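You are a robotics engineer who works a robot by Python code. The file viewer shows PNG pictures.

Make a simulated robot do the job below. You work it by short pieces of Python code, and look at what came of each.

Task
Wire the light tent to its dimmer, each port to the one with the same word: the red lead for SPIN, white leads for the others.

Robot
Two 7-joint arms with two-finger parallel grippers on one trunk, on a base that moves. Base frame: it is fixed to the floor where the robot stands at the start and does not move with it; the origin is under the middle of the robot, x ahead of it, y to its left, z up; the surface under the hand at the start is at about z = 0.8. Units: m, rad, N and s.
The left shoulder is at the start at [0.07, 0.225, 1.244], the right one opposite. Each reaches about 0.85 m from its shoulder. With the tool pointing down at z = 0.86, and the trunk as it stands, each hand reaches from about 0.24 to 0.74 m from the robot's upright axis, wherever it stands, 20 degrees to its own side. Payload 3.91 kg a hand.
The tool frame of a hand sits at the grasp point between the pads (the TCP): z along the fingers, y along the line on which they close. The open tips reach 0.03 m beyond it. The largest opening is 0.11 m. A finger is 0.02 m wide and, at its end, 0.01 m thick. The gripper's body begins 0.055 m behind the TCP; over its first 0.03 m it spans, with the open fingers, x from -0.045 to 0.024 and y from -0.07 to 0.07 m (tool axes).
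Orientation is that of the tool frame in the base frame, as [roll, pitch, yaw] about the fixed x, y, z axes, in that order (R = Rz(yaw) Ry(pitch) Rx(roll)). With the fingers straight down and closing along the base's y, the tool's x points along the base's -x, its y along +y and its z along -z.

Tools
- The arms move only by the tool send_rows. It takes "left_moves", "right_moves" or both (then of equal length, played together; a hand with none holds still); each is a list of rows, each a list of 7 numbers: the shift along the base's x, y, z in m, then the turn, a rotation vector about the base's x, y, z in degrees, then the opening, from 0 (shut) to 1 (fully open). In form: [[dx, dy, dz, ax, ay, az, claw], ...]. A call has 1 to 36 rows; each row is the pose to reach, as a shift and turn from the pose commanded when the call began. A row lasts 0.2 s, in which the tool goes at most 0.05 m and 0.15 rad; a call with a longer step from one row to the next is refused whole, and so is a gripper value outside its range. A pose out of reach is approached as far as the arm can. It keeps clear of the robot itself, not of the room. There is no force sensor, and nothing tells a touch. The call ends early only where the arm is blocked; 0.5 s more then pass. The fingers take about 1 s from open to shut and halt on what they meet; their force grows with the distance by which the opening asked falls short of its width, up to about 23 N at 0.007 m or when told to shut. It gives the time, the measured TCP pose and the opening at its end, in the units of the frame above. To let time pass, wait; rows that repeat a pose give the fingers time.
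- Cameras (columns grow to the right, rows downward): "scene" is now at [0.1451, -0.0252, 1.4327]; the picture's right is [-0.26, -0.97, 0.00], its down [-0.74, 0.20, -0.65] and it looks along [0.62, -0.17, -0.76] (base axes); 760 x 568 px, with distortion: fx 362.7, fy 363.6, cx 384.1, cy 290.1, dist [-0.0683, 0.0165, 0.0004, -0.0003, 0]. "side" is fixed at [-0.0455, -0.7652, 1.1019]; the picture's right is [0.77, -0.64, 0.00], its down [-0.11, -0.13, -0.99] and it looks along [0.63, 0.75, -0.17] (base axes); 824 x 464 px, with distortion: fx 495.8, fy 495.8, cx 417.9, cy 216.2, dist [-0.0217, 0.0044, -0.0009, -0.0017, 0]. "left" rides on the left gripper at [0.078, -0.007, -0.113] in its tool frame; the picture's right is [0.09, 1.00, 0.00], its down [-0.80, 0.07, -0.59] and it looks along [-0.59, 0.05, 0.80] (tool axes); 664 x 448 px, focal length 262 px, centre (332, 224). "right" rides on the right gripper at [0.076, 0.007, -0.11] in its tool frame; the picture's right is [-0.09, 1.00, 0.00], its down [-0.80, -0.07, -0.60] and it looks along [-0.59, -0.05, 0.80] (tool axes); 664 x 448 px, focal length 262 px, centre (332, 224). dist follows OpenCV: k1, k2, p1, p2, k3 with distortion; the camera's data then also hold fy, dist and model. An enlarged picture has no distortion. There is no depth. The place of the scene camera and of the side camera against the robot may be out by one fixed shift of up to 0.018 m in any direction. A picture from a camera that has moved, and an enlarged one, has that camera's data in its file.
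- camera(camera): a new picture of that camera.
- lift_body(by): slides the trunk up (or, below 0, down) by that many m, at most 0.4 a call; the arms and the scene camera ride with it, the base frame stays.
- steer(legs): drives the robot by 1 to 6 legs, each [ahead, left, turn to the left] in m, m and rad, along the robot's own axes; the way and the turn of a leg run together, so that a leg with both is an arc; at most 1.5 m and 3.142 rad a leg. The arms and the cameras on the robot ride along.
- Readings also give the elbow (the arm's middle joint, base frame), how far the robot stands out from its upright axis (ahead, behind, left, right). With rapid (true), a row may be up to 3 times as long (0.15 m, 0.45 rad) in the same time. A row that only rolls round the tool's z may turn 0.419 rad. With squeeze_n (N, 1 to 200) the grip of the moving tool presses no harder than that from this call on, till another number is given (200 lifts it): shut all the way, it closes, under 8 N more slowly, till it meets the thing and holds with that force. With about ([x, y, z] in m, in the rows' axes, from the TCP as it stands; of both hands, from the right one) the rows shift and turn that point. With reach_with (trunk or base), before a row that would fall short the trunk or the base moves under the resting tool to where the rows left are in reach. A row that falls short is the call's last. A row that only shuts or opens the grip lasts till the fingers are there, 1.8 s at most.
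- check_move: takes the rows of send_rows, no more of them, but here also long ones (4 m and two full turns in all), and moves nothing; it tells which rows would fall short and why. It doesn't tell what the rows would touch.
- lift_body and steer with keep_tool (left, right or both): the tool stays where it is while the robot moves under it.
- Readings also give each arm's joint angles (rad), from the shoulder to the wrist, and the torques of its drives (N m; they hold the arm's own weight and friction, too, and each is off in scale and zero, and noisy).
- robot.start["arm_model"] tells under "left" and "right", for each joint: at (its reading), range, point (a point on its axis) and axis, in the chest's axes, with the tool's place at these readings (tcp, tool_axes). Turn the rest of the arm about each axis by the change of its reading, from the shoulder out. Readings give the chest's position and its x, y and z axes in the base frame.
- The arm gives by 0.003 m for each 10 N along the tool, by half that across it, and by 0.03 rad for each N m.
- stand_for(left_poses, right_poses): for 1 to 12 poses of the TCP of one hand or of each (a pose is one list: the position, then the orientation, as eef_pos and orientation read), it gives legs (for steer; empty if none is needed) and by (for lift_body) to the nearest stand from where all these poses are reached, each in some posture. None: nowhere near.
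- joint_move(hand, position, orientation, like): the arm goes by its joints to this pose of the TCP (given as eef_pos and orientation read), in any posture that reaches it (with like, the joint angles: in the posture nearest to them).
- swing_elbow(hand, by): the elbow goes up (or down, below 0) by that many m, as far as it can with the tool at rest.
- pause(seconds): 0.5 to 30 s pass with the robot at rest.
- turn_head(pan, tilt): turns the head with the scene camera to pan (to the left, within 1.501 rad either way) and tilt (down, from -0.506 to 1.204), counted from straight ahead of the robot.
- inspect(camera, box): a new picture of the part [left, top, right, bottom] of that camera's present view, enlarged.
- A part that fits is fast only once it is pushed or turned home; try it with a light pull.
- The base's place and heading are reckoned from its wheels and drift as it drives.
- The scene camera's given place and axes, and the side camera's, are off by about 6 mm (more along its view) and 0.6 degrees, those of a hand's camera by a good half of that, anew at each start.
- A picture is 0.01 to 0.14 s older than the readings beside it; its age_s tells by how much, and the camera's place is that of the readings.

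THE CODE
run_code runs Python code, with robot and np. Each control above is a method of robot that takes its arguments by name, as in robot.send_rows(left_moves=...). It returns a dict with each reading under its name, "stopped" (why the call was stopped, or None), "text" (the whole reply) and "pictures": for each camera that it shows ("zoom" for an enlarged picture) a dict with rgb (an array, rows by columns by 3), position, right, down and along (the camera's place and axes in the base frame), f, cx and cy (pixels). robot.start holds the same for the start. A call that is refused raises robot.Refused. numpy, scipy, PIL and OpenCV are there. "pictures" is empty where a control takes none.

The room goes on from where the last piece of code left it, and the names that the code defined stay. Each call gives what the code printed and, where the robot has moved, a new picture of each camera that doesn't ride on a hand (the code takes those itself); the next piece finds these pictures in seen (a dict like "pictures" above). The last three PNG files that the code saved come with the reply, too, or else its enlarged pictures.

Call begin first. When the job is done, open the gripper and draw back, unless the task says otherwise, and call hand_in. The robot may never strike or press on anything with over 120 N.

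Request:
begin()

```text
The code runs in /workdir/runs/start0.
time: 0.0
left_eef_pos: [0.4995, 0.1138, 1.2869]
left_orientation: [3.14, -0.001, 3.141]
left_gripper_width: 0.1099
left_joint angles: [2.66, 0.122, -2.365, 1.333, -1.463, 1.152, 2.375]
left_joint torques: [13.8, 2.33, 2.76, -6.42, 0.05, 0.1, -0.04]
left_elbow: [0.2246, 0.245, 1.5022]
right_eef_pos: [0.4581, -0.3195, 1.2434]
right_orientation: [3.137, 0.002, 3.141]
right_gripper_width: 0.11
right_joint angles: [-0.297, 2.553, 0.506, 1.648, -1.464, 0.915, 2.117]
right_joint torques: [15.44, 5.0, 6.93, -5.64, -0.04, 0.02, -0.06]
right_elbow: [0.1622, -0.3847, 1.4815]
trunk travel left (down, up): [-0.739, 0.201]
robot x, y, heading: [0.001, -0.0003, -0.002]
stands out: [0.551, 0.265, 0.322, 0.464]
chest position: [0.0048, -0.0011, 1.2437]
chest axes: [[1.0, 0.0, -0.0038], [0.0, 1.0, 0.001], [0.0038, -0.001, 1.0]]
head pan, tilt: [-0.26, 0.866]
at 0 s; pictures: scene, side
```

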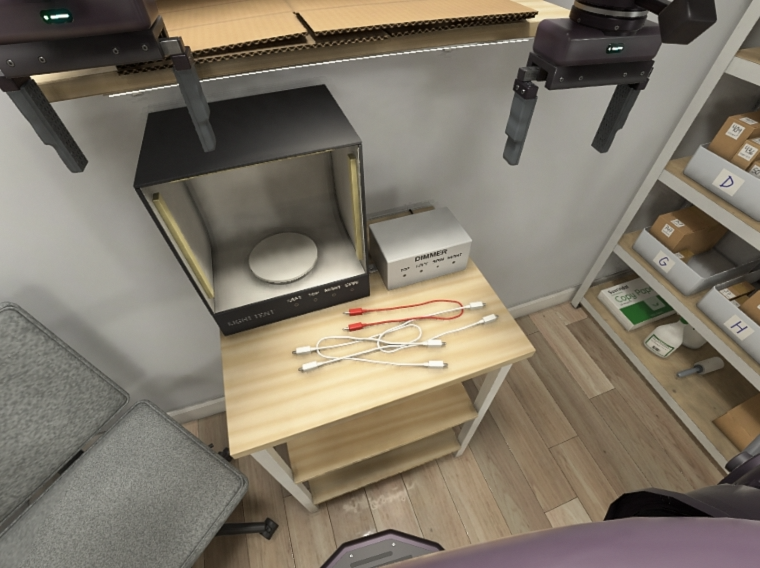

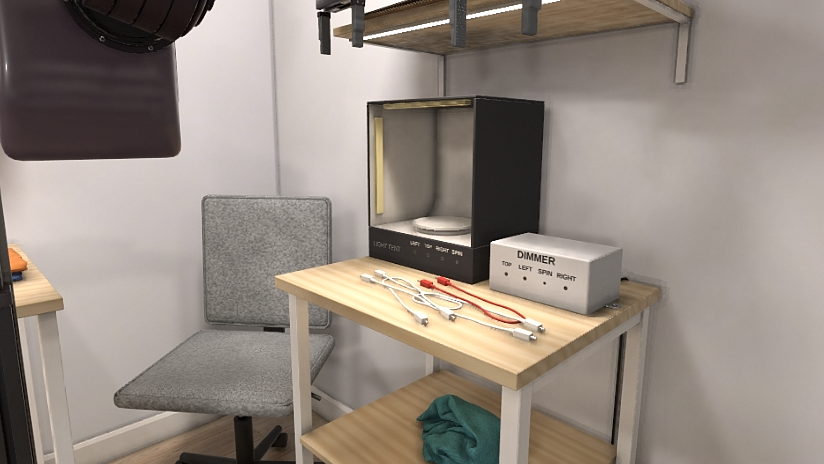

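```python
from PIL import Image
import cv2, json
print({k:v for k,v in robot.start.items() if k not in('pictures','text')})
def save(p,name):
    Image.fromarray(np.asarray(p['rgb']).astype(np.uint8)).save(name)
r=robot.inspect(camera='scene',box=[270,230,520,400]); save(r['pictures']['zoom'],'a.png'); zs=r['pictures']['zoom']
print({k:v for k,v in zs.items() if k!='rgb'}, zs['rgb'].shape)
r=robot.inspect(camera='side',box=[345,210,640,360]); save(r['pictures']['zoom'],'b.png'); zd=r['pictures']['zoom']
print({k:v for k,v in zd.items() if k!='rgb'}, zd['rgb'].shape)
```

```text
{'stopped': None, 'time': 0.0, 'left_eef_pos': [0.4995, 0.1138, 1.2869], 'left_orientation': [3.14, -0.001, 3.141], 'left_gripper_width': 0.1099, 'left_joint angles': [2.66, 0.122, -2.365, 1.333, -1.463, 1.152, 2.375], 'left_joint torques': [13.8, 2.33, 2.76, -6.42, 0.05, 0.1, -0.04], 'left_elbow': [0.2246, 0.245, 1.5022], 'right_eef_pos': [0.4581, -0.3195, 1.2434], 'right_orientation': [3.137, 0.002, 3.141], 'right_gripper_width': 0.11, 'right_joint angles': [-0.297, 2.553, 0.506, 1.648, -1.464, 0.915, 2.117], 'right_joint torques': [15.44, 5.0, 6.93, -5.64, -0.04, 0.02, -0.06], 'right_elbow': [0.1622, -0.3847, 1.4815], 'trunk travel left (down, up)': [-0.739, 0.201], 'robot x, y, heading': [0.001, -0.0003, -0.002], 'stands out': [0.551, 0.265, 0.322, 0.464], 'chest position': [0.0048, -0.0011, 1.2437], 'chest axes': [[1.0, 0.0, -0.0038], [0.0, 1.0, 0.001], [0.0038, -0.001, 1.0]], 'head pan, tilt': [-0.26, 0.866], 'arm_model': {'left': {'at': [2.65918, 0.12147, -2.36405, 1.33378, -1.46259, 1.15262, 2.37574], 'range': [[-1.15192, 2.96706], [-0.40143, 2.56563], [-2.56563, 2.56563], [0.03491, 2.51327], [-1.46608, 1.46608], [-2.00713, 2.00713], [-3.00197, 3.00197]], 'point': [[0.0653, 0.1562, 0.0003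], [0.0653, 0.2262, 0.0002], [0.1065, 0.2372, 0.0795], [0.2159, 0.2489, 0.2595], [0.4383, 0.0697, 0.2669], [0.4879, 0.1172, 0.2367], [0.4883, 0.1172, 0.1817]], 'axis': [[0.0, -1.0, 0.001], [-0.8876, 0.0005, 0.4606], [-0.4572, -0.122, -0.881], [0.5829, 0.707, -0.4004], [-0.2867, -0.2822, -0.9155], [-0.6929, 0.721, -0.0053], [-0.0067, 0.0009, 1.0]], 'slides': [False, False, False, False, False, False, False], 'tcp': [0.4892, 0.117, 0.0467], 'tool_axes': [[-1.0, 0.0003, -0.0067], [0.0003, 1.0, -0.0009], [0.0067, -0.0009, -1.0]]}, 'right': {'at': [-0.29636, 2.55272, 0.50649, 1.64759, -1.46381, 0.91438, 2.11761], 'range': [[-1.15192, 2.96706], [-0.40143, 2.56563], [-2.56563, 2.56563], [0.03491, 2.51327], [-1.46608, 1.46608], [-2.00713, 2.00713], [-3.00197, 3.00197]], 'point': [[0.0653, -0.1538, 0.0006], [0.0653, -0.2238, 0.0007], [0.0869, -0.2737, 0.0724], [0.1555, -0.3821, 0.2398], [0.4165, -0.2657, 0.2398], [0.4478, -0.3164, 0.1943], [0.4484, -0.3164, 0.1393]], 'axis': [[0.0, -1.0, 0.001], [-0.9575, 0.0003, 0.2884], [0.2398, -0.5546, 0.7968], [-0.3245, 0.7278, 0.6042], [0.3094, -0.522, 0.7949], [0.8541, 0.52, 0.0091], [0.0101, 0.0008, -0.9999]], 'slides': [False, False, False, False, False, False, False], 'tcp': [0.4498, -0.3163, 0.0043], 'tool_axes': [[-0.9999, -0.0001, -0.0101], [-0.0001, 1.0, 0.0008], [0.0101, 0.0008, -0.9999]]}}}
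{'position': array([ 0.1451, -0.0252,  1.4327]), 'right': array([-0.257 , -0.9664,  0.    ]), 'down': array([-0.7382,  0.1963, -0.6454]), 'along': array([ 0.6237, -0.1659, -0.7639]), 'f': 1087.3, 'cx': 346.1, 'cy': 208.3, 'age_s': 0.071} (568, 760, 3)
{'position': array([-0.0455, -0.7652,  1.1019]), 'right': array([ 0.7651, -0.6439,  0.    ]), 'down': array([-0.1083, -0.1287, -0.9858]), 'along': array([ 0.6347,  0.7542, -0.1682]), 'f': 1375.2, 'cx': 202.3, 'cy': 37.1, 'age_s': 0.096} (460, 824, 3)
at 0 s; pictures: a.png, b.png
```

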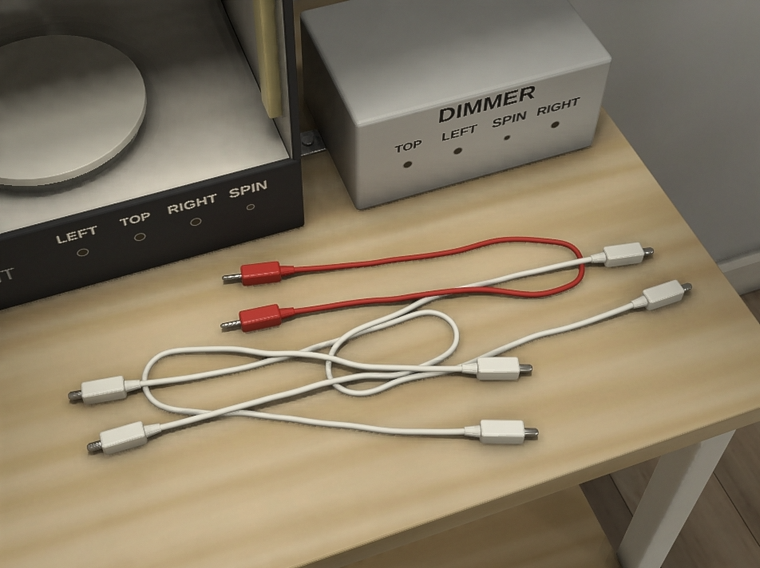

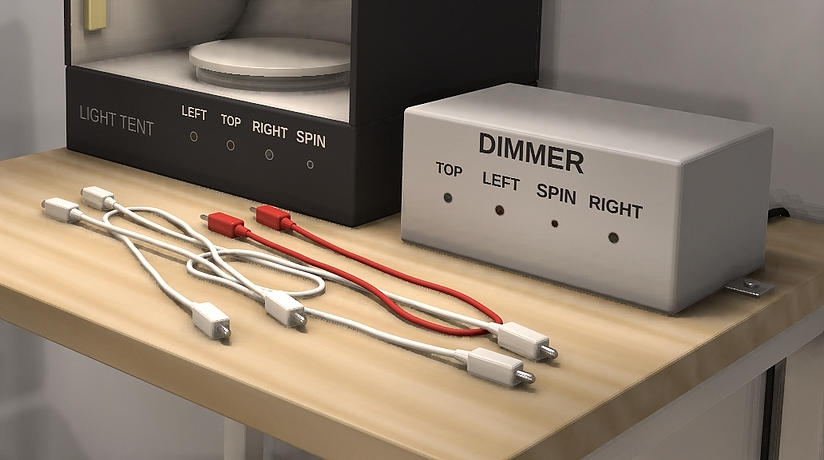

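```python
r=robot.inspect(camera='scene',box=[285,300,415,390]); save(r['pictures']['zoom'],'a.png'); zs1=r['pictures']['zoom']
r=robot.inspect(camera='scene',box=[365,285,505,380]); save(r['pictures']['zoom'],'b.png'); zs2=r['pictures']['zoom']
r=robot.inspect(camera='side',box=[355,260,495,340]); save(r['pictures']['zoom'],'c.png'); zd1=r['pictures']['zoom']
```

```text
at 0 s; pictures: a.png, b.png, c.png
```

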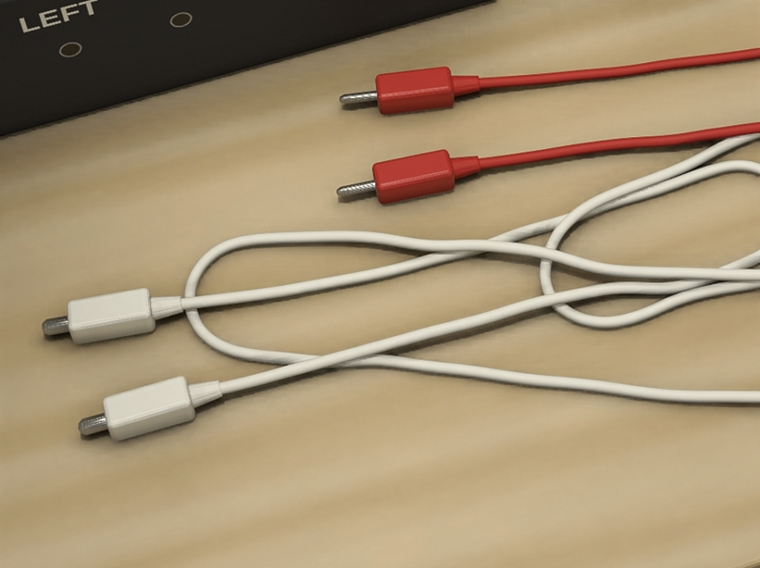

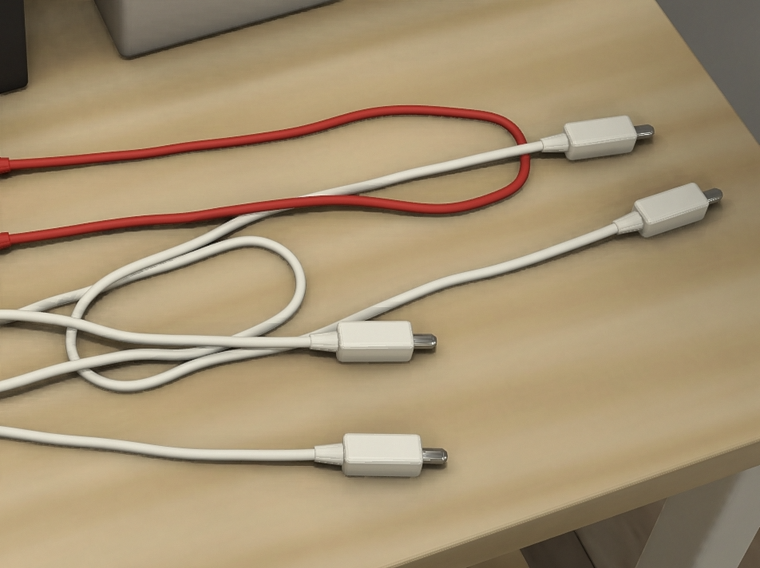

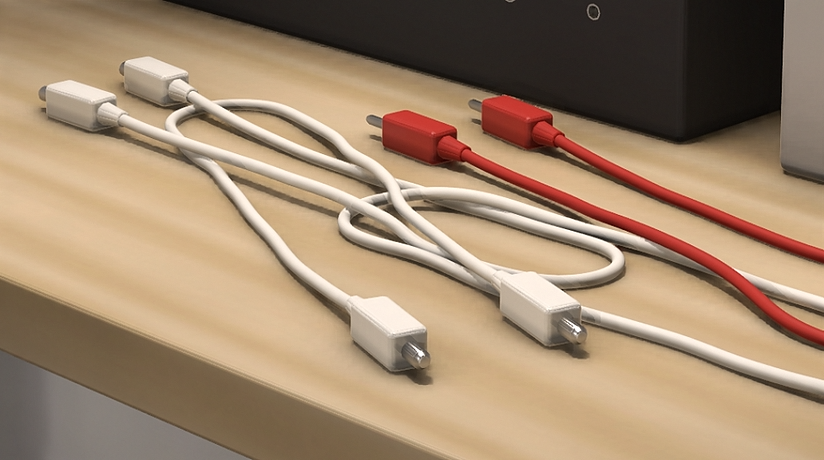

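```python
from scipy.spatial.transform import Rotation as Rot
def ray(p,u,v):
    d=np.array(p['along'])+np.array(p['right'])*(u-p['cx'])/p['f']+np.array(p['down'])*(v-p['cy'])/p.get('fy',p['f'])
    return np.array(p['position'],float),d/np.linalg.norm(d)
def onz(p,u,v,z):
    o,d=ray(p,u,v); return o+d*(z-o[2])/d[2]
def tri(*obs):
    A=np.zeros((3,3));b=np.zeros(3);rs=[]
    for p,u,v in obs:
        o,d=ray(p,u,v);M=np.eye(3)-np.outer(d,d);A+=M;b+=M@o;rs.append((o,M))
    x=np.linalg.solve(A,b)
    return x,[round(float(np.linalg.norm(M@(x-o))),4) for o,M in rs]
def proj(p,X):
    d=np.array(X)-np.array(p['position']);z=d@p['along']
    return np.array([p['cx']+p['f']*(d@p['right'])/z,p['cy']+p.get('fy',p['f'])*(d@p['down'])/z])
np.set_printoptions(precision=4,suppress=True,linewidth=150)
pts={'tLEFT':((83,252),(194,136)),'tTOP':((140,237),(231,145)),'tRIGHT':((196,222),(269,154)),'tSPIN':((251,207),(310,164)),
'dTOP':((407,164),(448,198)),'dLEFT':((458,151),(499,210)),'dSPIN':((507,137),(555,224)),'dRIGHT':((555,124),(613,238)),
'tentcorner':((304,225),(354,227)),'dimBL':((360,209),(402,240)),'dimBR':((592,145),(675,315)),'dimTR':((611,59),(681,163)),'dimTL':((356,124),(404,110)),
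'A1tip':((69,398),(82,193)),'A2tip':((87,449),(42,206)),'B1tip':((533,369),(304,321)),'B2tip':((538,434),(227,333)),'C1tip':((653,251),(556,355)),'C2tip':((691,287),(534,379)),'R1tip':((223,280),(251,210)),'R2tip':((221,327),(201,217))}
for k,(a,b) in pts.items():
    print(k,*tri((zs,*a),(zd,*b)))
s=robot.start['pictures']['scene']
print({k:v for k,v in s.items() if k!='rgb'})
for uv in [(231,457),(535,349),(222,340),(470,262)]: print(uv,onz(s,*uv,0.8))
```

```text
tLEFT [0.6234 0.0328 0.8494] [0.0054, 0.0054]
tTOP [ 0.627  -0.0063  0.8491] [0.0051, 0.0051]
tRIGHT [ 0.6299 -0.0455  0.8495] [0.0052, 0.0052]
tSPIN [ 0.6334 -0.085   0.8495] [0.0053, 0.0053]
dTOP [ 0.645  -0.2023  0.8487] [0.0054, 0.0054]
dLEFT [ 0.6474 -0.2419  0.8492] [0.0053, 0.0053]
dSPIN [ 0.6518 -0.2815  0.8487] [0.0055, 0.0055]
dRIGHT [ 0.655  -0.3206  0.8489] [0.0056, 0.0056]
tentcorner [ 0.6395 -0.1234  0.8105] [0.0052, 0.0052]
dimBL [ 0.642  -0.1665  0.8117] [0.0058, 0.0058]
dimBR [ 0.6608 -0.3603  0.8103] [0.005, 0.005]
dimTR [ 0.6607 -0.3579  0.9013] [0.0047, 0.0047]
dimTL [ 0.6436 -0.1632  0.9015] [0.0053, 0.0053]
A1tip [0.5345 0.0575 0.8143] [0.0055, 0.0055]
A2tip [0.4947 0.0505 0.8136] [0.0061, 0.0061]
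B1tip [ 0.4774 -0.2395  0.8162] [0.0051, 0.0051]
B2tip [ 0.432  -0.2254  0.8162] [0.005, 0.005]
C1tip [ 0.5482 -0.3583  0.8152] [0.0052, 0.0052]
C2tip [ 0.5124 -0.3703  0.8155] [0.0048, 0.0048]
R1tip [ 0.6026 -0.0563  0.8143] [0.0051, 0.0051]
R2tip [ 0.5632 -0.0475  0.8149] [0.0054, 0.0054]
{'position': array([ 0.1451, -0.0252,  1.4327]), 'right': array([-0.257 , -0.9664,  0.    ]), 'down': array([-0.7382,  0.1963, -0.6454]), 'along': array([ 0.6237, -0.1659, -0.7639]), 'f': 362.7, 'cx': 384.1, 'cy': 290.1, 'fy': 363.6, 'dist': array([-0.0683,  0.0165,  0.0004, -0.0003,  0.    ]), 'model': 'radial', 'age_s': 0.071}
(231, 457) [0.3798 0.173  0.8   ]
(535, 349) [ 0.4345 -0.4158  0.8   ]
(222, 340) [0.6181 0.1922 0.8   ]
(470, 262) [ 0.6944 -0.3885  0.8   ]
at 0 s; pictures: none, as the robot has not moved
```

```python
import time
S={'r':robot.start}
R0=np.diag([-1.,1,-1])
def ori(yaw,tilt,roll=0):
    return (Rot.from_euler('z',yaw,degrees=True)*Rot.from_euler('x',roll,degrees=True)*Rot.from_euler('y',-tilt,degrees=True)).as_matrix()@R0
def pose(h):
    r=S['r'];return np.array(r[h+'_eef_pos']),Rot.from_euler('xyz',r[h+'_orientation']).as_matrix()
CL={'left':1.0,'right':1.0}
def upd(r):
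    if 'left_eef_pos' in r: S['r']=r
    if r.get('stopped'): print('STOPPED',r['stopped'])
    return r
def mkrows(h,p=None,R=None,claw=None,v=0.04,w=0.12,n=None):
    p0,Rc=pose(h)
    dp=np.zeros(3) if p is None else np.array(p)-p0
    rv=np.zeros(3) if R is None else Rot.from_matrix(R@Rc.T).as_rotvec()
    if n is None: n=int(max(1,np.ceil(np.linalg.norm(dp)/v),np.ceil(np.linalg.norm(rv)/w)))
    c=CL[h] if claw is None else claw
    return [[*map(float,dp*(i/n)),*map(float,np.degrees(rv)*(i/n)),float(c)] for i in range(1,n+1)]
def move(h,p=None,R=None,claw=None,v=0.04,w=0.12,**kw):
    rows=mkrows(h,p,R,claw,v,w)
    if len(rows)>36: rows=mkrows(h,p,R,claw,n=36)
    if claw is not None: CL[h]=claw
    r=upd(robot.send_rows(**{h+'_moves':rows},**kw))
    return r
def chk(h,p=None,R=None):
    return robot.check_move(**{h+'_moves':mkrows(h,p,R)})['text']
def st(h):
    p,R=pose(h);r=S['r']
    z=R[:,2];y=R[:,1]
    yaw=np.degrees(np.arctan2(-y[0],y[1]));f=np.array([np.cos(np.radians(yaw)),np.sin(np.radians(yaw)),0])
    print(h,p,'yaw %.1f tilt %.1f roll %.1f'%(yaw,np.degrees(np.arctan2(z@f,-z[2])),np.degrees(np.arcsin(y[2]))),'w',r[h+'_gripper_width'],'q',r[h+'_joint angles'],'elb',r[h+'_elbow'],'t',r['time'])
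def cam(c,name=None,box=None):
    r=robot.camera(camera=c) if box is None else robot.inspect(camera=c,box=[int(b) for b in box])
    upd(r)
    p=r['pictures'][c if box is None else 'zoom']
    if name: save(p,name)
    return p
sd=robot.start['pictures']['side']
print('shelf?',tri((s,35,100),(sd,335,33)))
print(chk('right',[0.45,-0.26,1.0],ori(5,25)))
print(chk('left',[0.45,0.0,1.0],ori(5,25)))
```

```text
shelf? (array([0.519 , 0.1723, 1.3049]), [0.001, 0.001])
every row is in reach
left hand would fall short: row 5, 6, 7, 8 (row 5: joint 5, 7 at its end (1 is at the shoulder); short by 0.029 m and 0.035 rad; another posture of the arm reaches the last pose; with reach_with the robot looks for a place from which the rows are in reach)
at 0 s; pictures: scene, side
```

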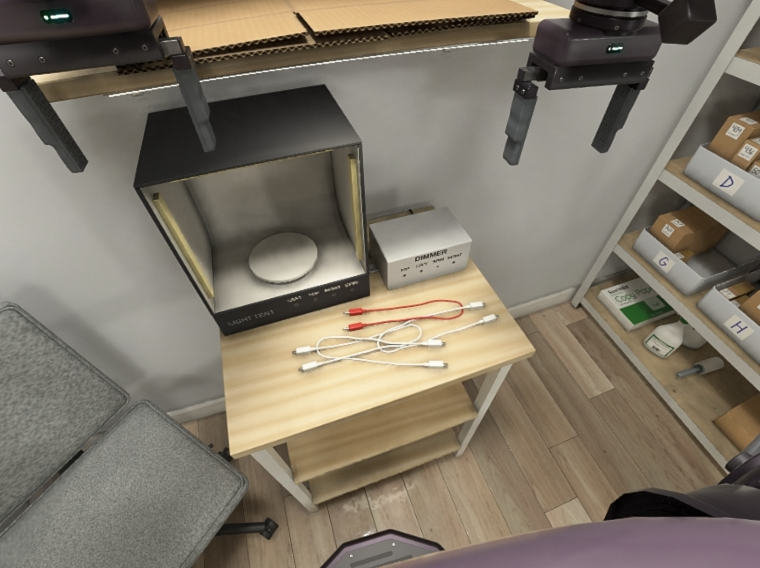

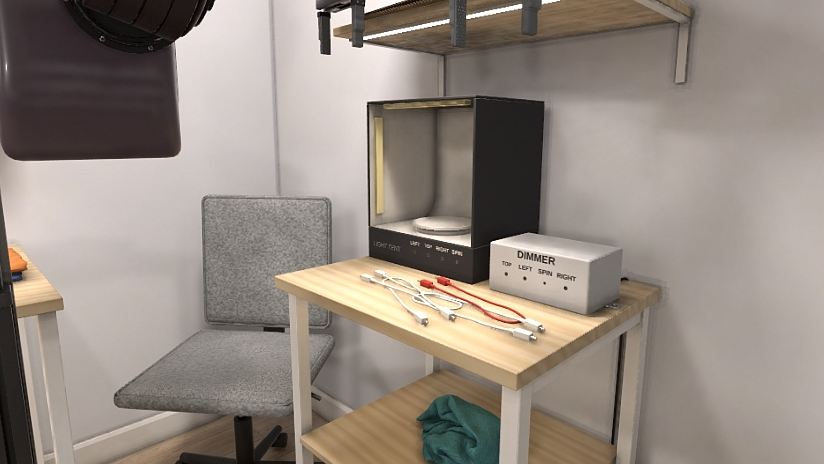

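```python
AM=robot.start['arm_model']
def fk(h,q,chest=None,axes=None):
    m=AM[h];R=np.eye(3);t=np.zeros(3);P=[];A=[]
    for i in range(7):
        a=np.array(m['axis'][i]);a=a/np.linalg.norm(a);p=np.array(m['point'][i])
        P.append(R@p+t);A.append(R@a)
        Ri=Rot.from_rotvec(a*(q[i]-m['at'][i])).as_matrix()
        t=R@(p-Ri@p)+t;R=R@Ri
    c=np.array(S['r']['chest position']) if chest is None else np.array(chest)
    C=np.array(S['r']['chest axes']).T if axes is None else axes
    return c+C@(R@np.array(m['tcp'])+t),C@R@np.array(m['tool_axes']).T,np.array([c+C@p for p in P]),np.array([C@a for a in A])
for h in('left','right'):
    p,R,P,A=fk(h,S['r'][h+'_joint angles']);print(p,pose(h)[0]);print(P)
from scipy.optimize import least_squares
def ik(h,p,R,q0,chest=None,axes=None,wm=0.003):
    lo,hi=np.array(AM[h]['range']).T;mid=(lo+hi)/2;half=(hi-lo)/2
    def f(q):
        pp,RR,_,_=fk(h,q,chest,axes)
        return np.r_[pp-p,0.3*Rot.from_matrix(RR@R.T).as_rotvec(),wm*((q-mid)/half)**3]
    s=least_squares(f,np.clip(q0,lo+1e-3,hi-1e-3),bounds=(lo,hi),max_nfev=60)
    return s.x,np.linalg.norm(s.fun[:6]),np.min(np.minimum(s.x-lo,hi-s.x))
rows=[[-0.04,0,-0.01,0,0,0,1],[-0.07,0,-0.04,0,0,0,1],[-0.08,0,-0.08,0,0,0,1]]
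print(robot.check_move(left_moves=rows,right_moves=rows)['text'])
r=upd(robot.send_rows(left_moves=rows,right_moves=rows));st('left');st('right')
pl=cam('left','a.png');pr=cam('right','b.png')
```

```text
[0.4945 0.1164 1.2892] [0.4995 0.1138 1.2869]
[[0.0701 0.1551 1.2439]
 [0.0701 0.2251 1.2439]
 [0.1115 0.2361 1.3231]
 [0.2215 0.2477 1.5027]
 [0.4441 0.0688 1.5095]
 [0.4936 0.1164 1.4792]
 [0.4939 0.1165 1.4242]]
[ 0.4544 -0.3174  1.2456] [ 0.4581 -0.3195  1.2434]
[[ 0.0701 -0.1549  1.2439]
 [ 0.0701 -0.2249  1.2439]
 [ 0.092  -0.2749  1.3155]
 [ 0.1614 -0.3834  1.4825]
 [ 0.4224 -0.267   1.4813]
 [ 0.4534 -0.3177  1.4356]
 [ 0.4537 -0.3176  1.3806]]
every row is in reach
left [0.4194 0.116  1.2071] yaw -0.0 tilt -0.2 roll 0.1 w 0.1099 q [2.656, 0.45, -2.149, 1.899, -1.262, 0.887, 2.869] elb [0.2081, 0.3399, 1.4828] t 1.9
right [ 0.3796 -0.3184  1.1625] yaw -0.0 tilt 0.1 roll 0.3 w 0.11 q [-0.045, 2.344, 0.321, 2.133, -1.262, 0.756, 2.407] elb [0.0973, -0.4339, 1.4554] t 1.9
at 2 s; pictures: scene, side, a.png, b.png
```

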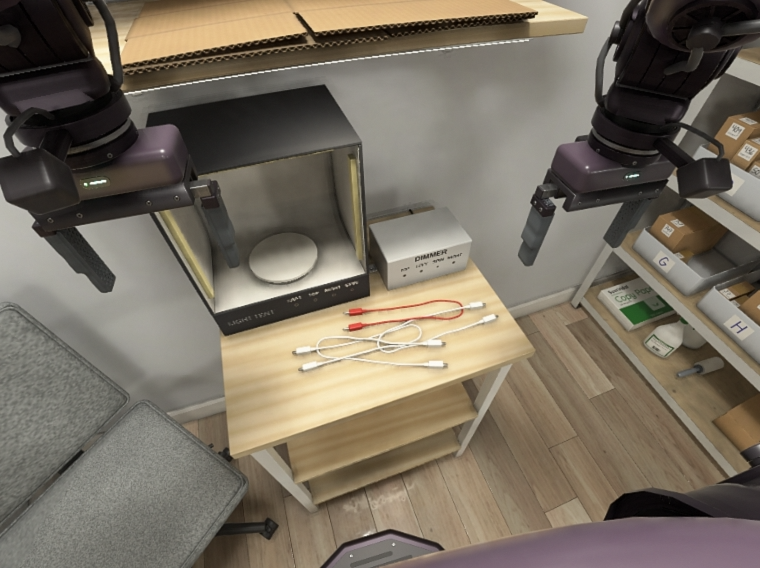

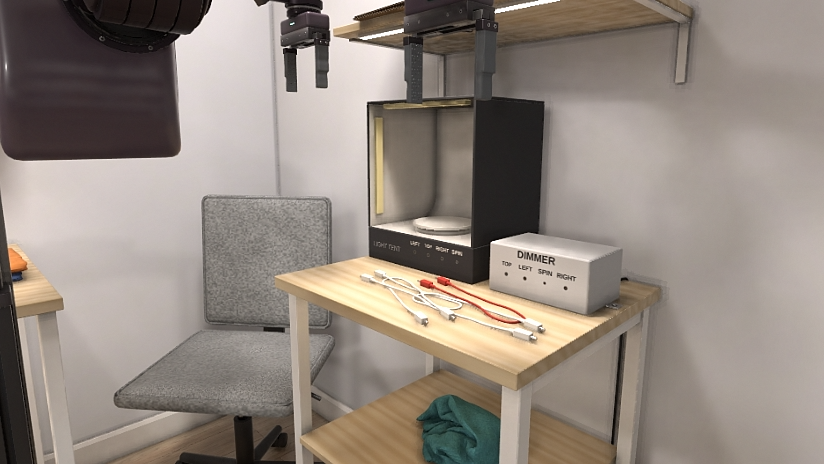

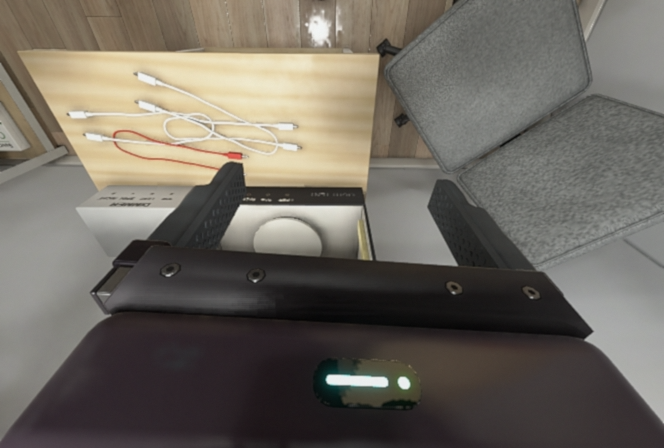

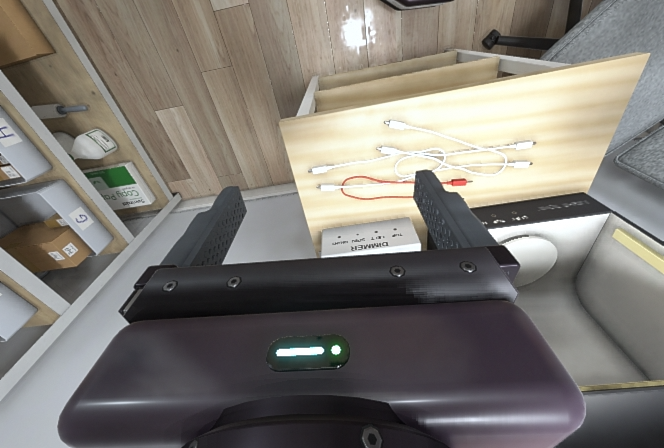

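```python
I3=np.eye(3)
def bestik(h,p,R,chest,n=8,seed=0):
    rng=np.random.default_rng(seed);lo,hi=np.array(AM[h]['range']).T;out=[]
    for i in range(n):
        q,e,m=ik(h,np.array(p),R,rng.uniform(lo,hi),chest,I3)
        if e<2e-3: out.append((round(m,2),q.round(2),fk(h,q,chest,I3)[2][3].round(2)))
    out.sort(key=lambda t:-t[0]);return out
t0=time.time()
for cz in (1.244,1.14):
    ch=[0.005,0,cz]
    for h,nm,p,R in [('right','tL',[0.58,0.03,0.87],ori(5,25)),('right','dR',[0.61,-0.32,0.87],ori(5,25)),('right','A',[0.5,0.02,0.835],ori(100,25)),('right','C',[0.52,-0.33,0.835],ori(-100,25)),
                     ('left','tL',[0.58,0.03,0.87],ori(5,25)),('left','dR',[0.61,-0.32,0.87],ori(5,25)),('left','B',[0.45,-0.2,0.835],ori(-100,25)),('left','C',[0.52,-0.33,0.835],ori(-85,25))]:
        o=bestik(h,p,R,ch,n=5)
        print(cz,h,nm,o[:1],len(o))
print(time.time()-t0)
```

```text
1.244 right tL [(np.float64(0.32), array([ 0.89,  0.1 , -0.99,  1.2 , -1.15, -1.07,  1.95]), array([ 0.31, -0.24,  1.06]))] 1
1.244 right dR [(np.float64(0.52), array([ 1.09,  0.94, -1.3 ,  1.39, -0.95, -0.35,  1.74]), array([ 0.24, -0.45,  1.16]))] 2
1.244 right A [(np.float64(0.51), array([ 1.3 ,  0.33, -1.73,  1.29, -0.96,  0.14,  0.77]), array([ 0.35, -0.3 ,  1.17]))] 1
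1.244 right C [(np.float64(0.16), array([ 0.36,  0.39, -0.4 ,  1.44,  0.32, -1.85,  1.66]), array([ 0.19, -0.33,  0.99]))] 2
1.244 left tL [(np.float64(0.5), array([ 0.59,  0.1 , -0.61,  1.37, -0.93, -1.4 ,  1.59]), array([0.25, 0.25, 1.  ]))] 1
1.244 left dR [] 0
1.244 left B [(np.float64(0.24), array([ 1.22, -0.16, -1.67,  0.97, -0.99,  0.01,  0.9 ]), array([0.35, 0.16, 1.14]))] 2
1.244 left C [] 0
1.14 right tL [(np.float64(0.24), array([ 1.63,  0.13, -1.75,  1.36, -1.23, -0.3 ,  2.69]), array([ 0.37, -0.24,  1.16]))] 1
1.14 right dR [(np.float64(0.38), array([ 1.54,  1.  , -1.63,  1.52, -1.09, -0.19,  1.96]), array([ 0.25, -0.47,  1.14]))] 3
1.14 right A [(np.float64(0.49), array([ 1.59,  0.39, -1.82,  1.49, -0.97,  0.29,  1.  ]), array([ 0.36, -0.32,  1.14]))] 2
1.14 right C [] 0
1.14 left tL [(np.float64(0.14), array([ 1.68,  0.25, -1.81,  1.46, -1.26, -0.29,  2.86]), array([0.36, 0.28, 1.17]))] 1
1.14 left dR [] 0
1.14 left B [(np.float64(0.29), array([ 1.54, -0.11, -1.76,  1.21, -0.98,  0.21,  1.21]), array([0.37, 0.17, 1.13]))] 2
1.14 left C [] 0
7.526518106460571
at 2 s; pictures: none, as the robot has not moved
```

```python
print(chk('right',[0.47,-0.26,0.97],ori(5,25)))
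move('right',[0.47,-0.26,0.97],ori(5,25));st('right')
V1=cam('right','a.png')
print({k:v for k,v in V1.items() if k!='rgb'})
```

```text
every row is in reach
right [ 0.4699 -0.2591  0.9696] yaw 4.9 tilt 25.2 roll -0.2 w 0.11 q [-0.7, 2.295, 0.37, 2.203, -0.658, -0.199, 2.562] elb [0.216, -0.4439, 1.3879] t 3.6
{'position': array([ 0.3527, -0.2627,  1.0384]), 'right': array([-0.0067,  0.9995,  0.031 ]), 'down': array([ 0.4764, -0.024 ,  0.8789]), 'along': array([ 0.8792,  0.0207, -0.4761]), 'f': 262.3, 'cx': 332.0, 'cy': 224.0, 'age_s': 0.098}
at 4 s; pictures: scene, side, a.png
```

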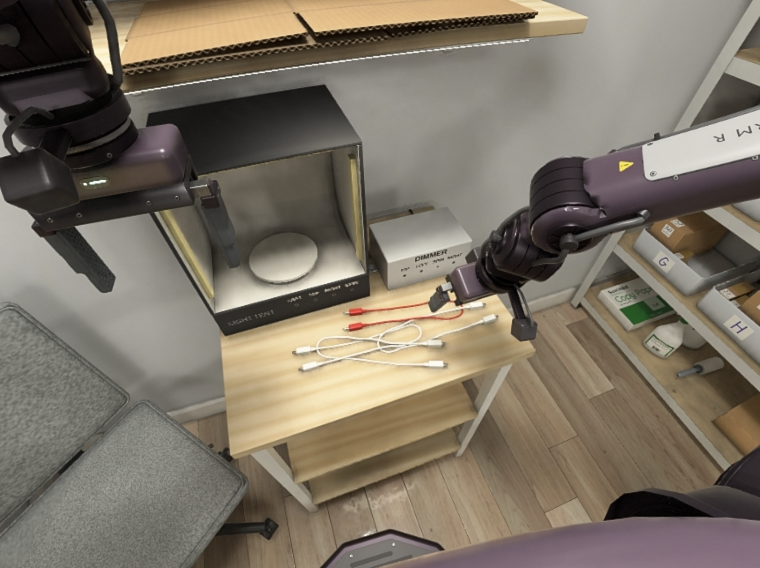

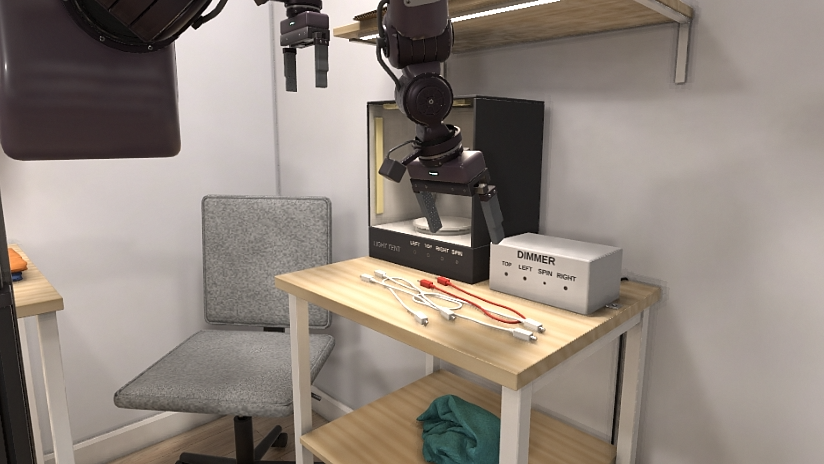

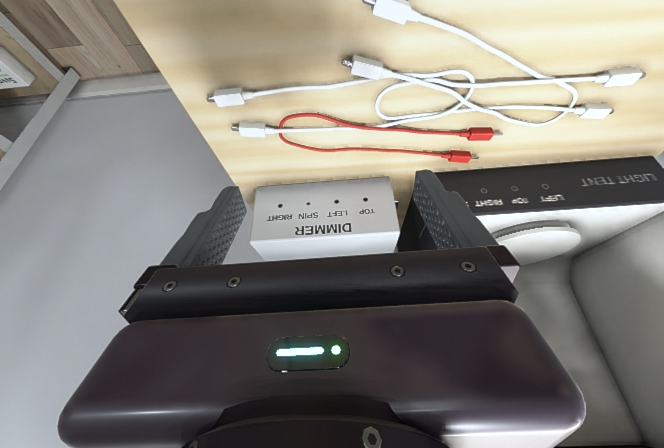

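```python
def flip(p):
    q=dict(p);H,W=p['rgb'].shape[:2]
    q['rgb']=np.ascontiguousarray(p['rgb'][::-1,::-1]);q['right']=-np.array(p['right']);q['down']=-np.array(p['down']);q['cx']=W-1-p['cx'];q['cy']=H-1-p['cy'];return q
def hcam(h,name=None,at=None,half=56,box=None):
    """hand picture, upright. at: base point to centre the enlargement on"""
    if at is not None:
        f=cam(h);u,v=proj(f,at);hv=half*448/664
        u=np.clip(u,half,664-half);v=np.clip(v,hv,448-hv)
        box=[u-half,v-hv,u+half,v+hv]
    p=flip(cam(h,box=box));p['tcp'],p['R']=pose(h);p['hand']=h
    if name: save(p,name)
    return p
PORT={k:tri((zs,*pts[k][0]),(zd,*pts[k][1]))[0] for k in pts if k[0] in 'td' and k[1].isupper()}
Z1=hcam('right','a.png',at=(PORT['dLEFT']+PORT['dSPIN'])/2,half=80)
Z2=hcam('right','b.png',at=[0.6,-0.06,0.83],half=90)
Z3=hcam('right','c.png',at=[0.53,-0.33,0.81],half=70)
print({k:v for k,v in Z1.items() if k!='rgb'},Z1['rgb'].shape)
```

```text
{'position': array([ 0.3527, -0.2627,  1.0384]), 'right': array([ 0.0067, -0.9995, -0.031 ]), 'down': array([-0.4764,  0.024 , -0.8789]), 'along': array([ 0.8792,  0.0207, -0.4761]), 'f': 1088.1, 'cx': 306.1, 'cy': 144.2, 'age_s': 0.098, 'tcp': array([ 0.4699, -0.2591,  0.9696]), 'R': array([[-0.9017, -0.0855,  0.4238],
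       [-0.0792,  0.9963,  0.0326],
       [-0.425 , -0.0042, -0.9052]]), 'hand': 'right'} (448, 664, 3)
at 4 s; pictures: a.png, b.png, c.png
```

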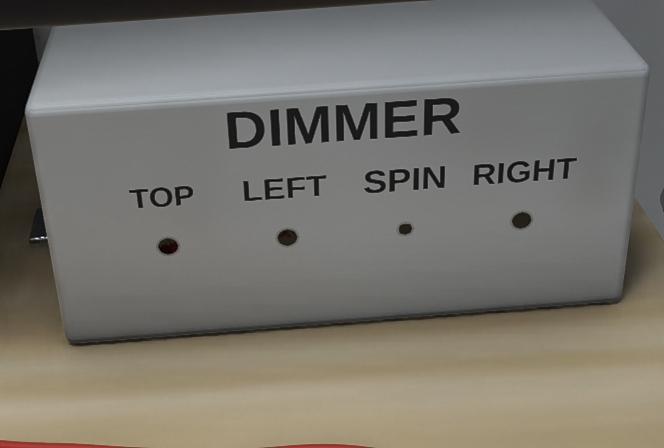

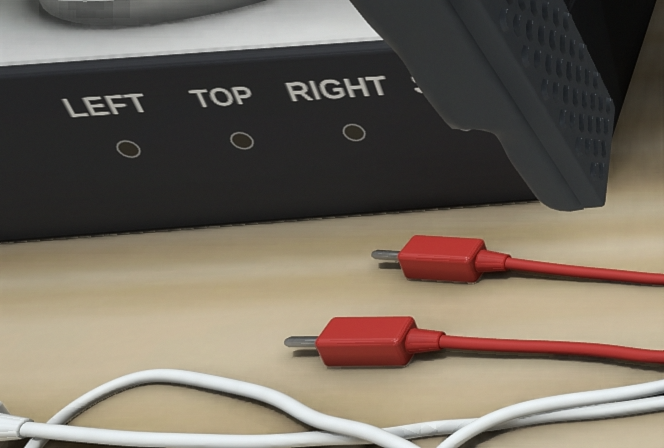

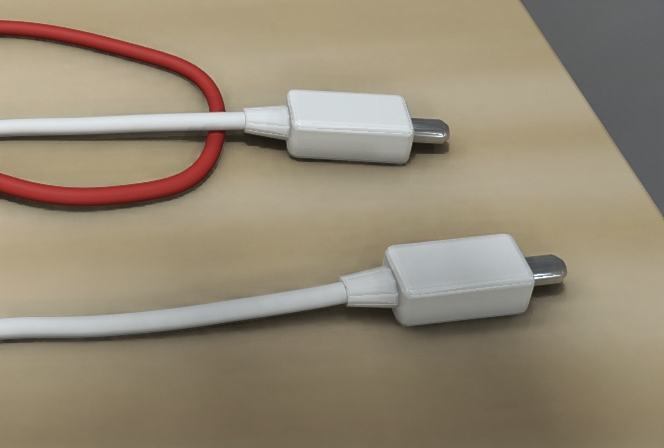

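```python
from scipy import ndimage as ndi
FY=4.9
nF=np.array([np.cos(np.radians(FY)),np.sin(np.radians(FY)),0]);lF=np.array([-nF[1],nF[0],0]);uZ=np.array([0,0,1.])
def projN(p,X):
    d=X-np.array(p['position']);z=d@p['along']
    return p['cx']+p['f']*(d@p['right'])/z,p['cy']+p['f']*(d@p['down'])/z
def rect(p,c,ex,ey,half,res):
    n=int(round(half/res));g=(np.arange(-n,n+1))*res
    X=np.array(c)+g[None,:,None]*ex+g[:,None,None]*ey
    u,v=projN(p,X)
    return cv2.remap(np.asarray(p['rgb']).astype(np.uint8),u.astype(np.float32),v.astype(np.float32),cv2.INTER_CUBIC),n
def findport(p,c,small,half=0.016,res=0.0001):
    im,n=rect(p,c,-lF,-uZ,half,res);g=cv2.GaussianBlur(im.astype(np.float32).mean(2),(0,0),1.5)
    gx=cv2.Sobel(g,cv2.CV_32F,1,0);gy=cv2.Sobel(g,cv2.CV_32F,0,1);best=None
    for rr in (np.arange(17,27,1.) if small else np.arange(27,37,1.)):
        k=int(rr+5);yy,xx=np.mgrid[-k:k+1,-k:k+1].astype(np.float32);d=np.hypot(xx,yy)+1e-6;w=np.exp(-(d-rr)**2/2);w/=w.sum()
        sc=cv2.filter2D(gx,-1,(w*xx/d).astype(np.float32))+cv2.filter2D(gy,-1,(w*yy/d).astype(np.float32))
        sc[:k]=0;sc[-k:]=0;sc[:,:k]=0;sc[:,-k:]=0
        i=np.unravel_index(np.argmax(sc),sc.shape)
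        if best is None or sc[i]>best[0]: best=(sc[i],i,rr)
    sc,(iy,ix),rr=best
    X=np.array(c)-lF*(ix-n)*res-uZ*(iy-n)*res
    im=im.copy();cv2.circle(im,(int(ix),int(iy)),int(rr)+8,(0,255,0),1);cv2.drawMarker(im,(int(ix),int(iy)),(255,0,0),0,10)
    return proj(p,X),X,sc,rr,im
OBS=[]
def observe(h,names,half=None):
    ims=[]
    f=cam(h)
    for k in names:
        u,v=proj(f,PORT[k])
        if not(20<u<644 and 20<v<250): ims.append(np.zeros((160,160,3),np.uint8));continue
        hv=37.8;u=np.clip(u,56,608);v=np.clip(v,hv,448-hv)
        p=hcam(h,box=[u-56,v-hv,u+56,v+hv])
        uv,X,sc,rr,im=findport(p,PORT[k],'SPIN' in k,half=half or 0.016)
        OBS.append(dict(k=k,p=p,uv=uv,sc=sc,rr=rr,h=h,i=len(OBS)))
        im=cv2.resize(im,(160,160),interpolation=cv2.INTER_AREA);cv2.putText(im,'%d %s %d'%(len(OBS)-1,k,sc),(2,155),0,0.45,(255,255,0),1);ims.append(im)
    return np.hstack(ims)
NAMES=list(PORT)
rowsim=[observe('right',NAMES)]
for p,R in [([0.52,-0.26,0.90],ori(5,25)),([0.52,-0.27,0.92],ori(40,25)),([0.50,-0.05,0.92],ori(40,25)),([0.50,-0.04,0.90],ori(5,25))]:
    print(chk('right',p,R))
    move('right',p,R);st('right');rowsim.append(observe('right',NAMES))
Image.fromarray(np.vstack(rowsim)).save('a.png')
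```

```text
every row is in reach
right [ 0.5198 -0.2591  0.902 ] yaw 4.9 tilt 25.1 roll 0.2 w 0.11 q [-1.025, 2.393, 0.459, 1.941, -0.513, -0.218, 2.496] elb [0.2731, -0.4247, 1.3444] t 4.8
every row is in reach
right [ 0.5187 -0.2727  0.9198] yaw 40.3 tilt 25.1 roll -0.1 w 0.11 q [-0.897, 2.309, 0.305, 1.88, -0.325, 0.129, 1.794] elb [0.2423, -0.4445, 1.3572] t 6.4
right hand would fall short: row 5, 6 (row 5: joint 1, 2 at its end (1 is at the shoulder); short by 0.021 m and 0.0 rad; another posture of the arm reaches the last pose; with reach_with the robot looks for a place from which the rows are in reach)
right [ 0.5057 -0.1054  0.9208] yaw 40.3 tilt 24.7 roll 0.2 w 0.11 q [-1.143, 2.566, 0.733, 1.939, -0.534, -0.096, 2.133] elb [0.3112, -0.3746, 1.3369] t 8.0
right hand would fall short: row 1, 2, 3, 4, 5, 6 (row 1: joint 1, 2 at its end (1 is at the shoulder); short by 0.011 m and 0.087 rad; another posture of the arm reaches the last pose; with reach_with the robot looks for a place from which the rows are in reach)
right [ 0.5028 -0.1056  0.9215] yaw 39.3 tilt 24.7 roll 0.3 w 0.11 q [-1.141, 2.562, 0.735, 1.944, -0.541, -0.105, 2.152] elb [0.3106, -0.3801, 1.3374] t 9.0
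at 9 s; pictures: scene, side, a.png
```

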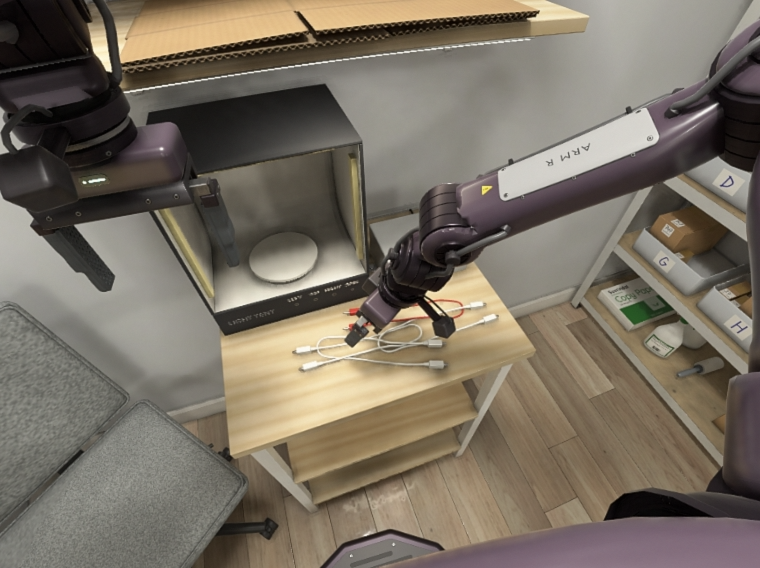

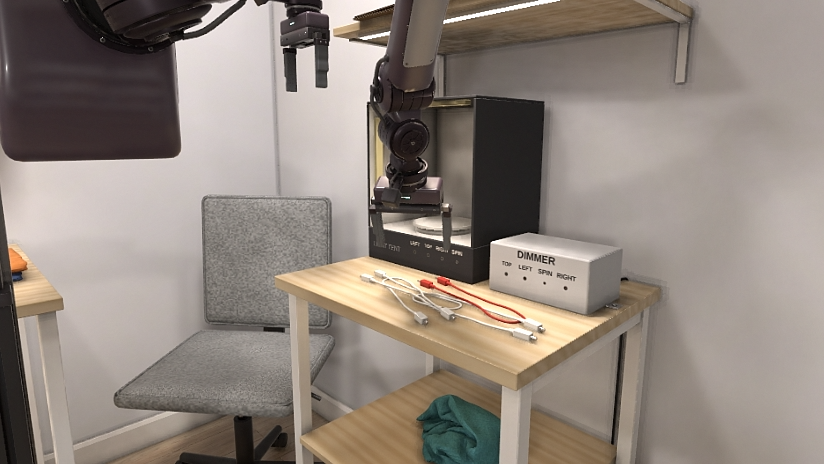

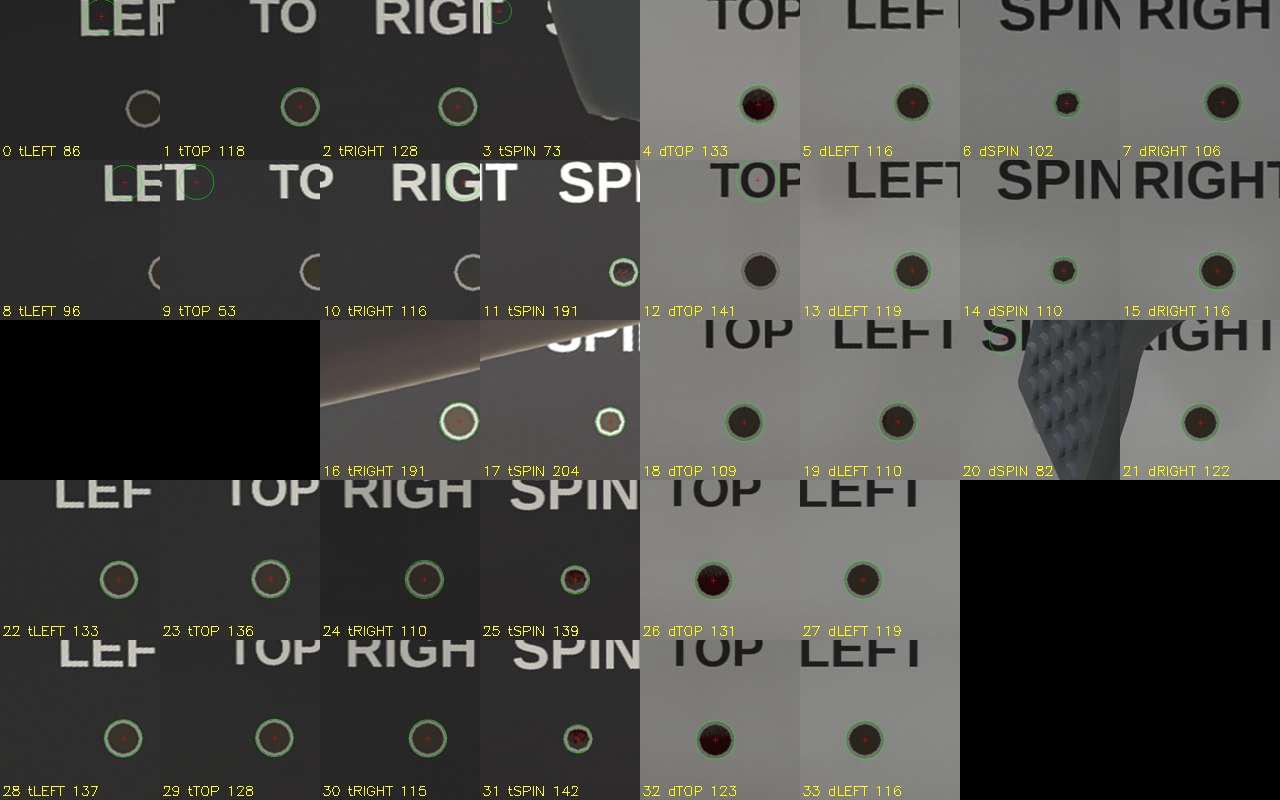

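```python
BAD={0,3,8,9,10,12,20}
CAL={'left':np.zeros(6),'right':np.zeros(6)}
def corr(p,c=None):
    if 'hand' not in p: return p
    c=CAL[p['hand']] if c is None else c
    q=dict(p);R=p['R'];dR=Rot.from_rotvec(R@c[:3]).as_matrix()
    for k in('right','down','along'): q[k]=dR@np.array(p[k])
    q['position']=np.array(p['position'])+R@c[3:];del q['hand'];return q
def bundle(verbose=True):
    O=[o for o in OBS if o['i'] not in BAD]
    def f(x):
        res=[]
        for o in O:
            c=x[:6] if o['h']=='right' else x[6:12];X=x[12+3*NAMES.index(o['k']):][:3]
            oo,d=ray(corr(o['p'],c),*o['uv']);e=X-oo;res+=list((e-d*(e@d))/0.0004)
        for c in (x[:6],x[6:12]): res+=list(c[:3]/0.006)+list(c[3:]/0.003)
        return np.array(res)
    x0=np.r_[CAL['right'],CAL['left'],np.concatenate([PORT[k] for k in NAMES])]
    s=least_squares(f,x0,x_scale=0.001);x=s.x
    CAL['right']=x[:6];CAL['left']=x[6:12]
    for i,k in enumerate(NAMES): PORT[k]=x[12+3*i:][:3].copy()
    e=np.linalg.norm(s.fun[:3*len(O)].reshape(-1,3),axis=1)*0.4
    if verbose:
        print(CAL);[print(k,PORT[k]) for k in NAMES];print({o['i']:round(float(v),1) for o,v in zip(O,e)})
bundle()
def go(h,p=None,R=None,claw=None,v=0.04,w=0.12,**kw):
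    rows=mkrows(h,p,R,claw,v,w)
    t=robot.check_move(**{h+'_moves':rows[:36]})['text']
    if 'every row is in reach' not in t: raise RuntimeError(t)
    return move(h,p,R,claw,v,w,**kw)
go('right',[0.42,-0.30,0.98],ori(20,25));go('right',[0.36,-0.42,1.05],ori(20,25));st('right')
q,e,m=ik('right',*pose('right'),np.array([1.3,1.1,-1.5,2.0,-0.9,-0.3,1.7]));print(q,e,m,fk('right',q)[2][3])
```

```text
{'left': array([-0., -0.,  0.,  0.,  0., -0.]), 'right': array([-0.0035,  0.0032,  0.0034,  0.0082,  0.004 , -0.0036])}
tLEFT [ 0.5662 -0.0234  0.8774]
tTOP [ 0.6167 -0.0163  0.8448]
tRIGHT [ 0.6297 -0.0479  0.8381]
tSPIN [ 0.6336 -0.0873  0.8377]
dTOP [ 0.6435 -0.205   0.8375]
dLEFT [ 0.647  -0.2443  0.8373]
dSPIN [ 0.651  -0.2838  0.8368]
dRIGHT [ 0.6535 -0.3229  0.8373]
{1: 0.1, 2: 0.6, 4: 0.1, 5: 0.1, 6: 0.1, 7: 0.4, 11: 0.6, 13: 0.1, 14: 0.1, 15: 0.3, 16: 0.2, 17: 0.3, 18: 0.0, 19: 0.1, 21: 0.1, 22: 0.0, 23: 0.2, 24: 0.1, 25: 0.4, 26: 0.1, 27: 0.2, 28: 0.0, 29: 0.2, 30: 0.5, 31: 0.1, 32: 0.2, 33: 0.1}
right [ 0.3612 -0.4181  1.0519] yaw 19.7 tilt 25.1 roll -0.2 w 0.11 q [-1.086, 1.183, 1.403, 2.236, -1.464, 0.049, 1.531] elb [-0.0126, -0.5123, 1.1992] t 13.2
[ 0.8959  2.075  -0.9414  2.2644 -0.935   0.2326  1.647 ] 3.708093751428419e-05 0.24883604923205116 [-0.0275 -0.4947  1.3354]
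at 13 s; pictures: scene, side
```

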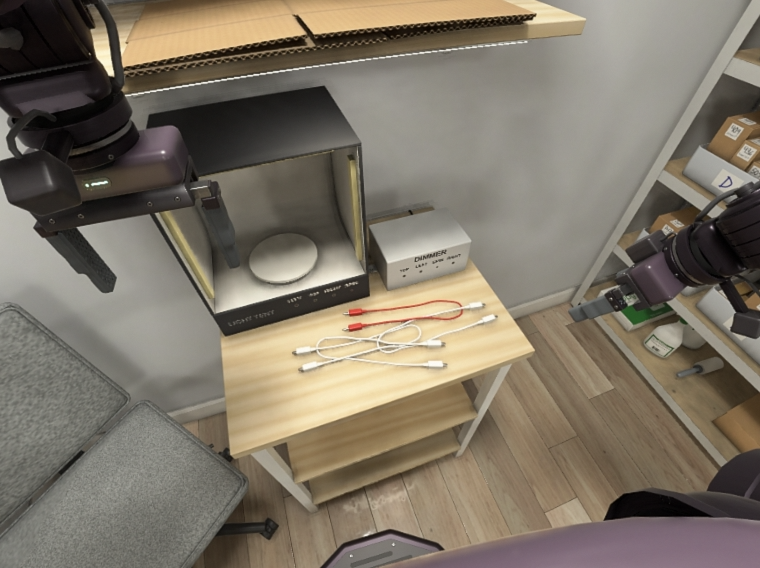

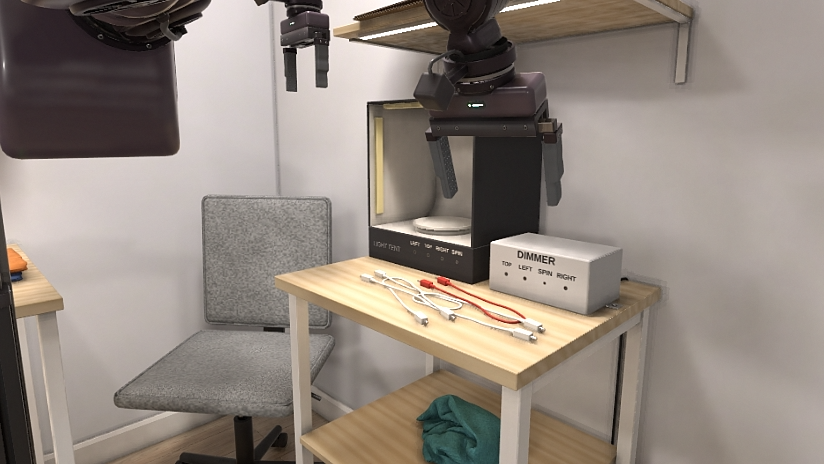

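```python
def eul(R): return [float(a) for a in Rot.from_matrix(R).as_euler('xyz')]
p=np.array([0.36,-0.42,1.02]);R=ori(20,25)
q,e,m=ik('right',p,R,np.array([0.6,1.3,-0.7,2.2,-1.0,-0.3,1.7]));print(q,e,m,fk('right',q)[2][3])
r=upd(robot.joint_move(hand='right',position=p.tolist(),orientation=eul(R),like=q.tolist()));st('right');print(r['text'][:300])
for k,y in (('tLEFT',0.079),('tTOP',0.0395)): PORT[k]=PORT['tRIGHT']+lF*y
```

```text
[ 0.912   2.0415 -1.0638  2.2496 -0.8775  0.1632  1.5961] 3.3983337070506526e-05 0.26370735973314385 [-0.0221 -0.4996  1.3259]
right [ 0.3594 -0.4201  1.0192] yaw 19.9 tilt 25.0 roll -0.0 w 0.11 q [0.873, 2.08, -1.038, 2.276, -0.845, 0.176, 1.613] elb [-0.0222, -0.4925, 1.3351] t 17.9
time: 17.9
left_eef_pos: [0.4194, 0.1143, 1.2055]
left_orientation: [3.14, -0.003, 3.141]
left_gripper_width: 0.1099
left_joint angles: [2.656, 0.447, -2.152, 1.892, -1.264, 0.89, 2.862]
left_joint torques: [11.2, -0.32, 4.84, -5.89, 0.05, 0.07, 0.01]
left_elbow: [0.2081, 0.3407, 1.485]
right_eef_po
at 18 s; pictures: scene, side
```

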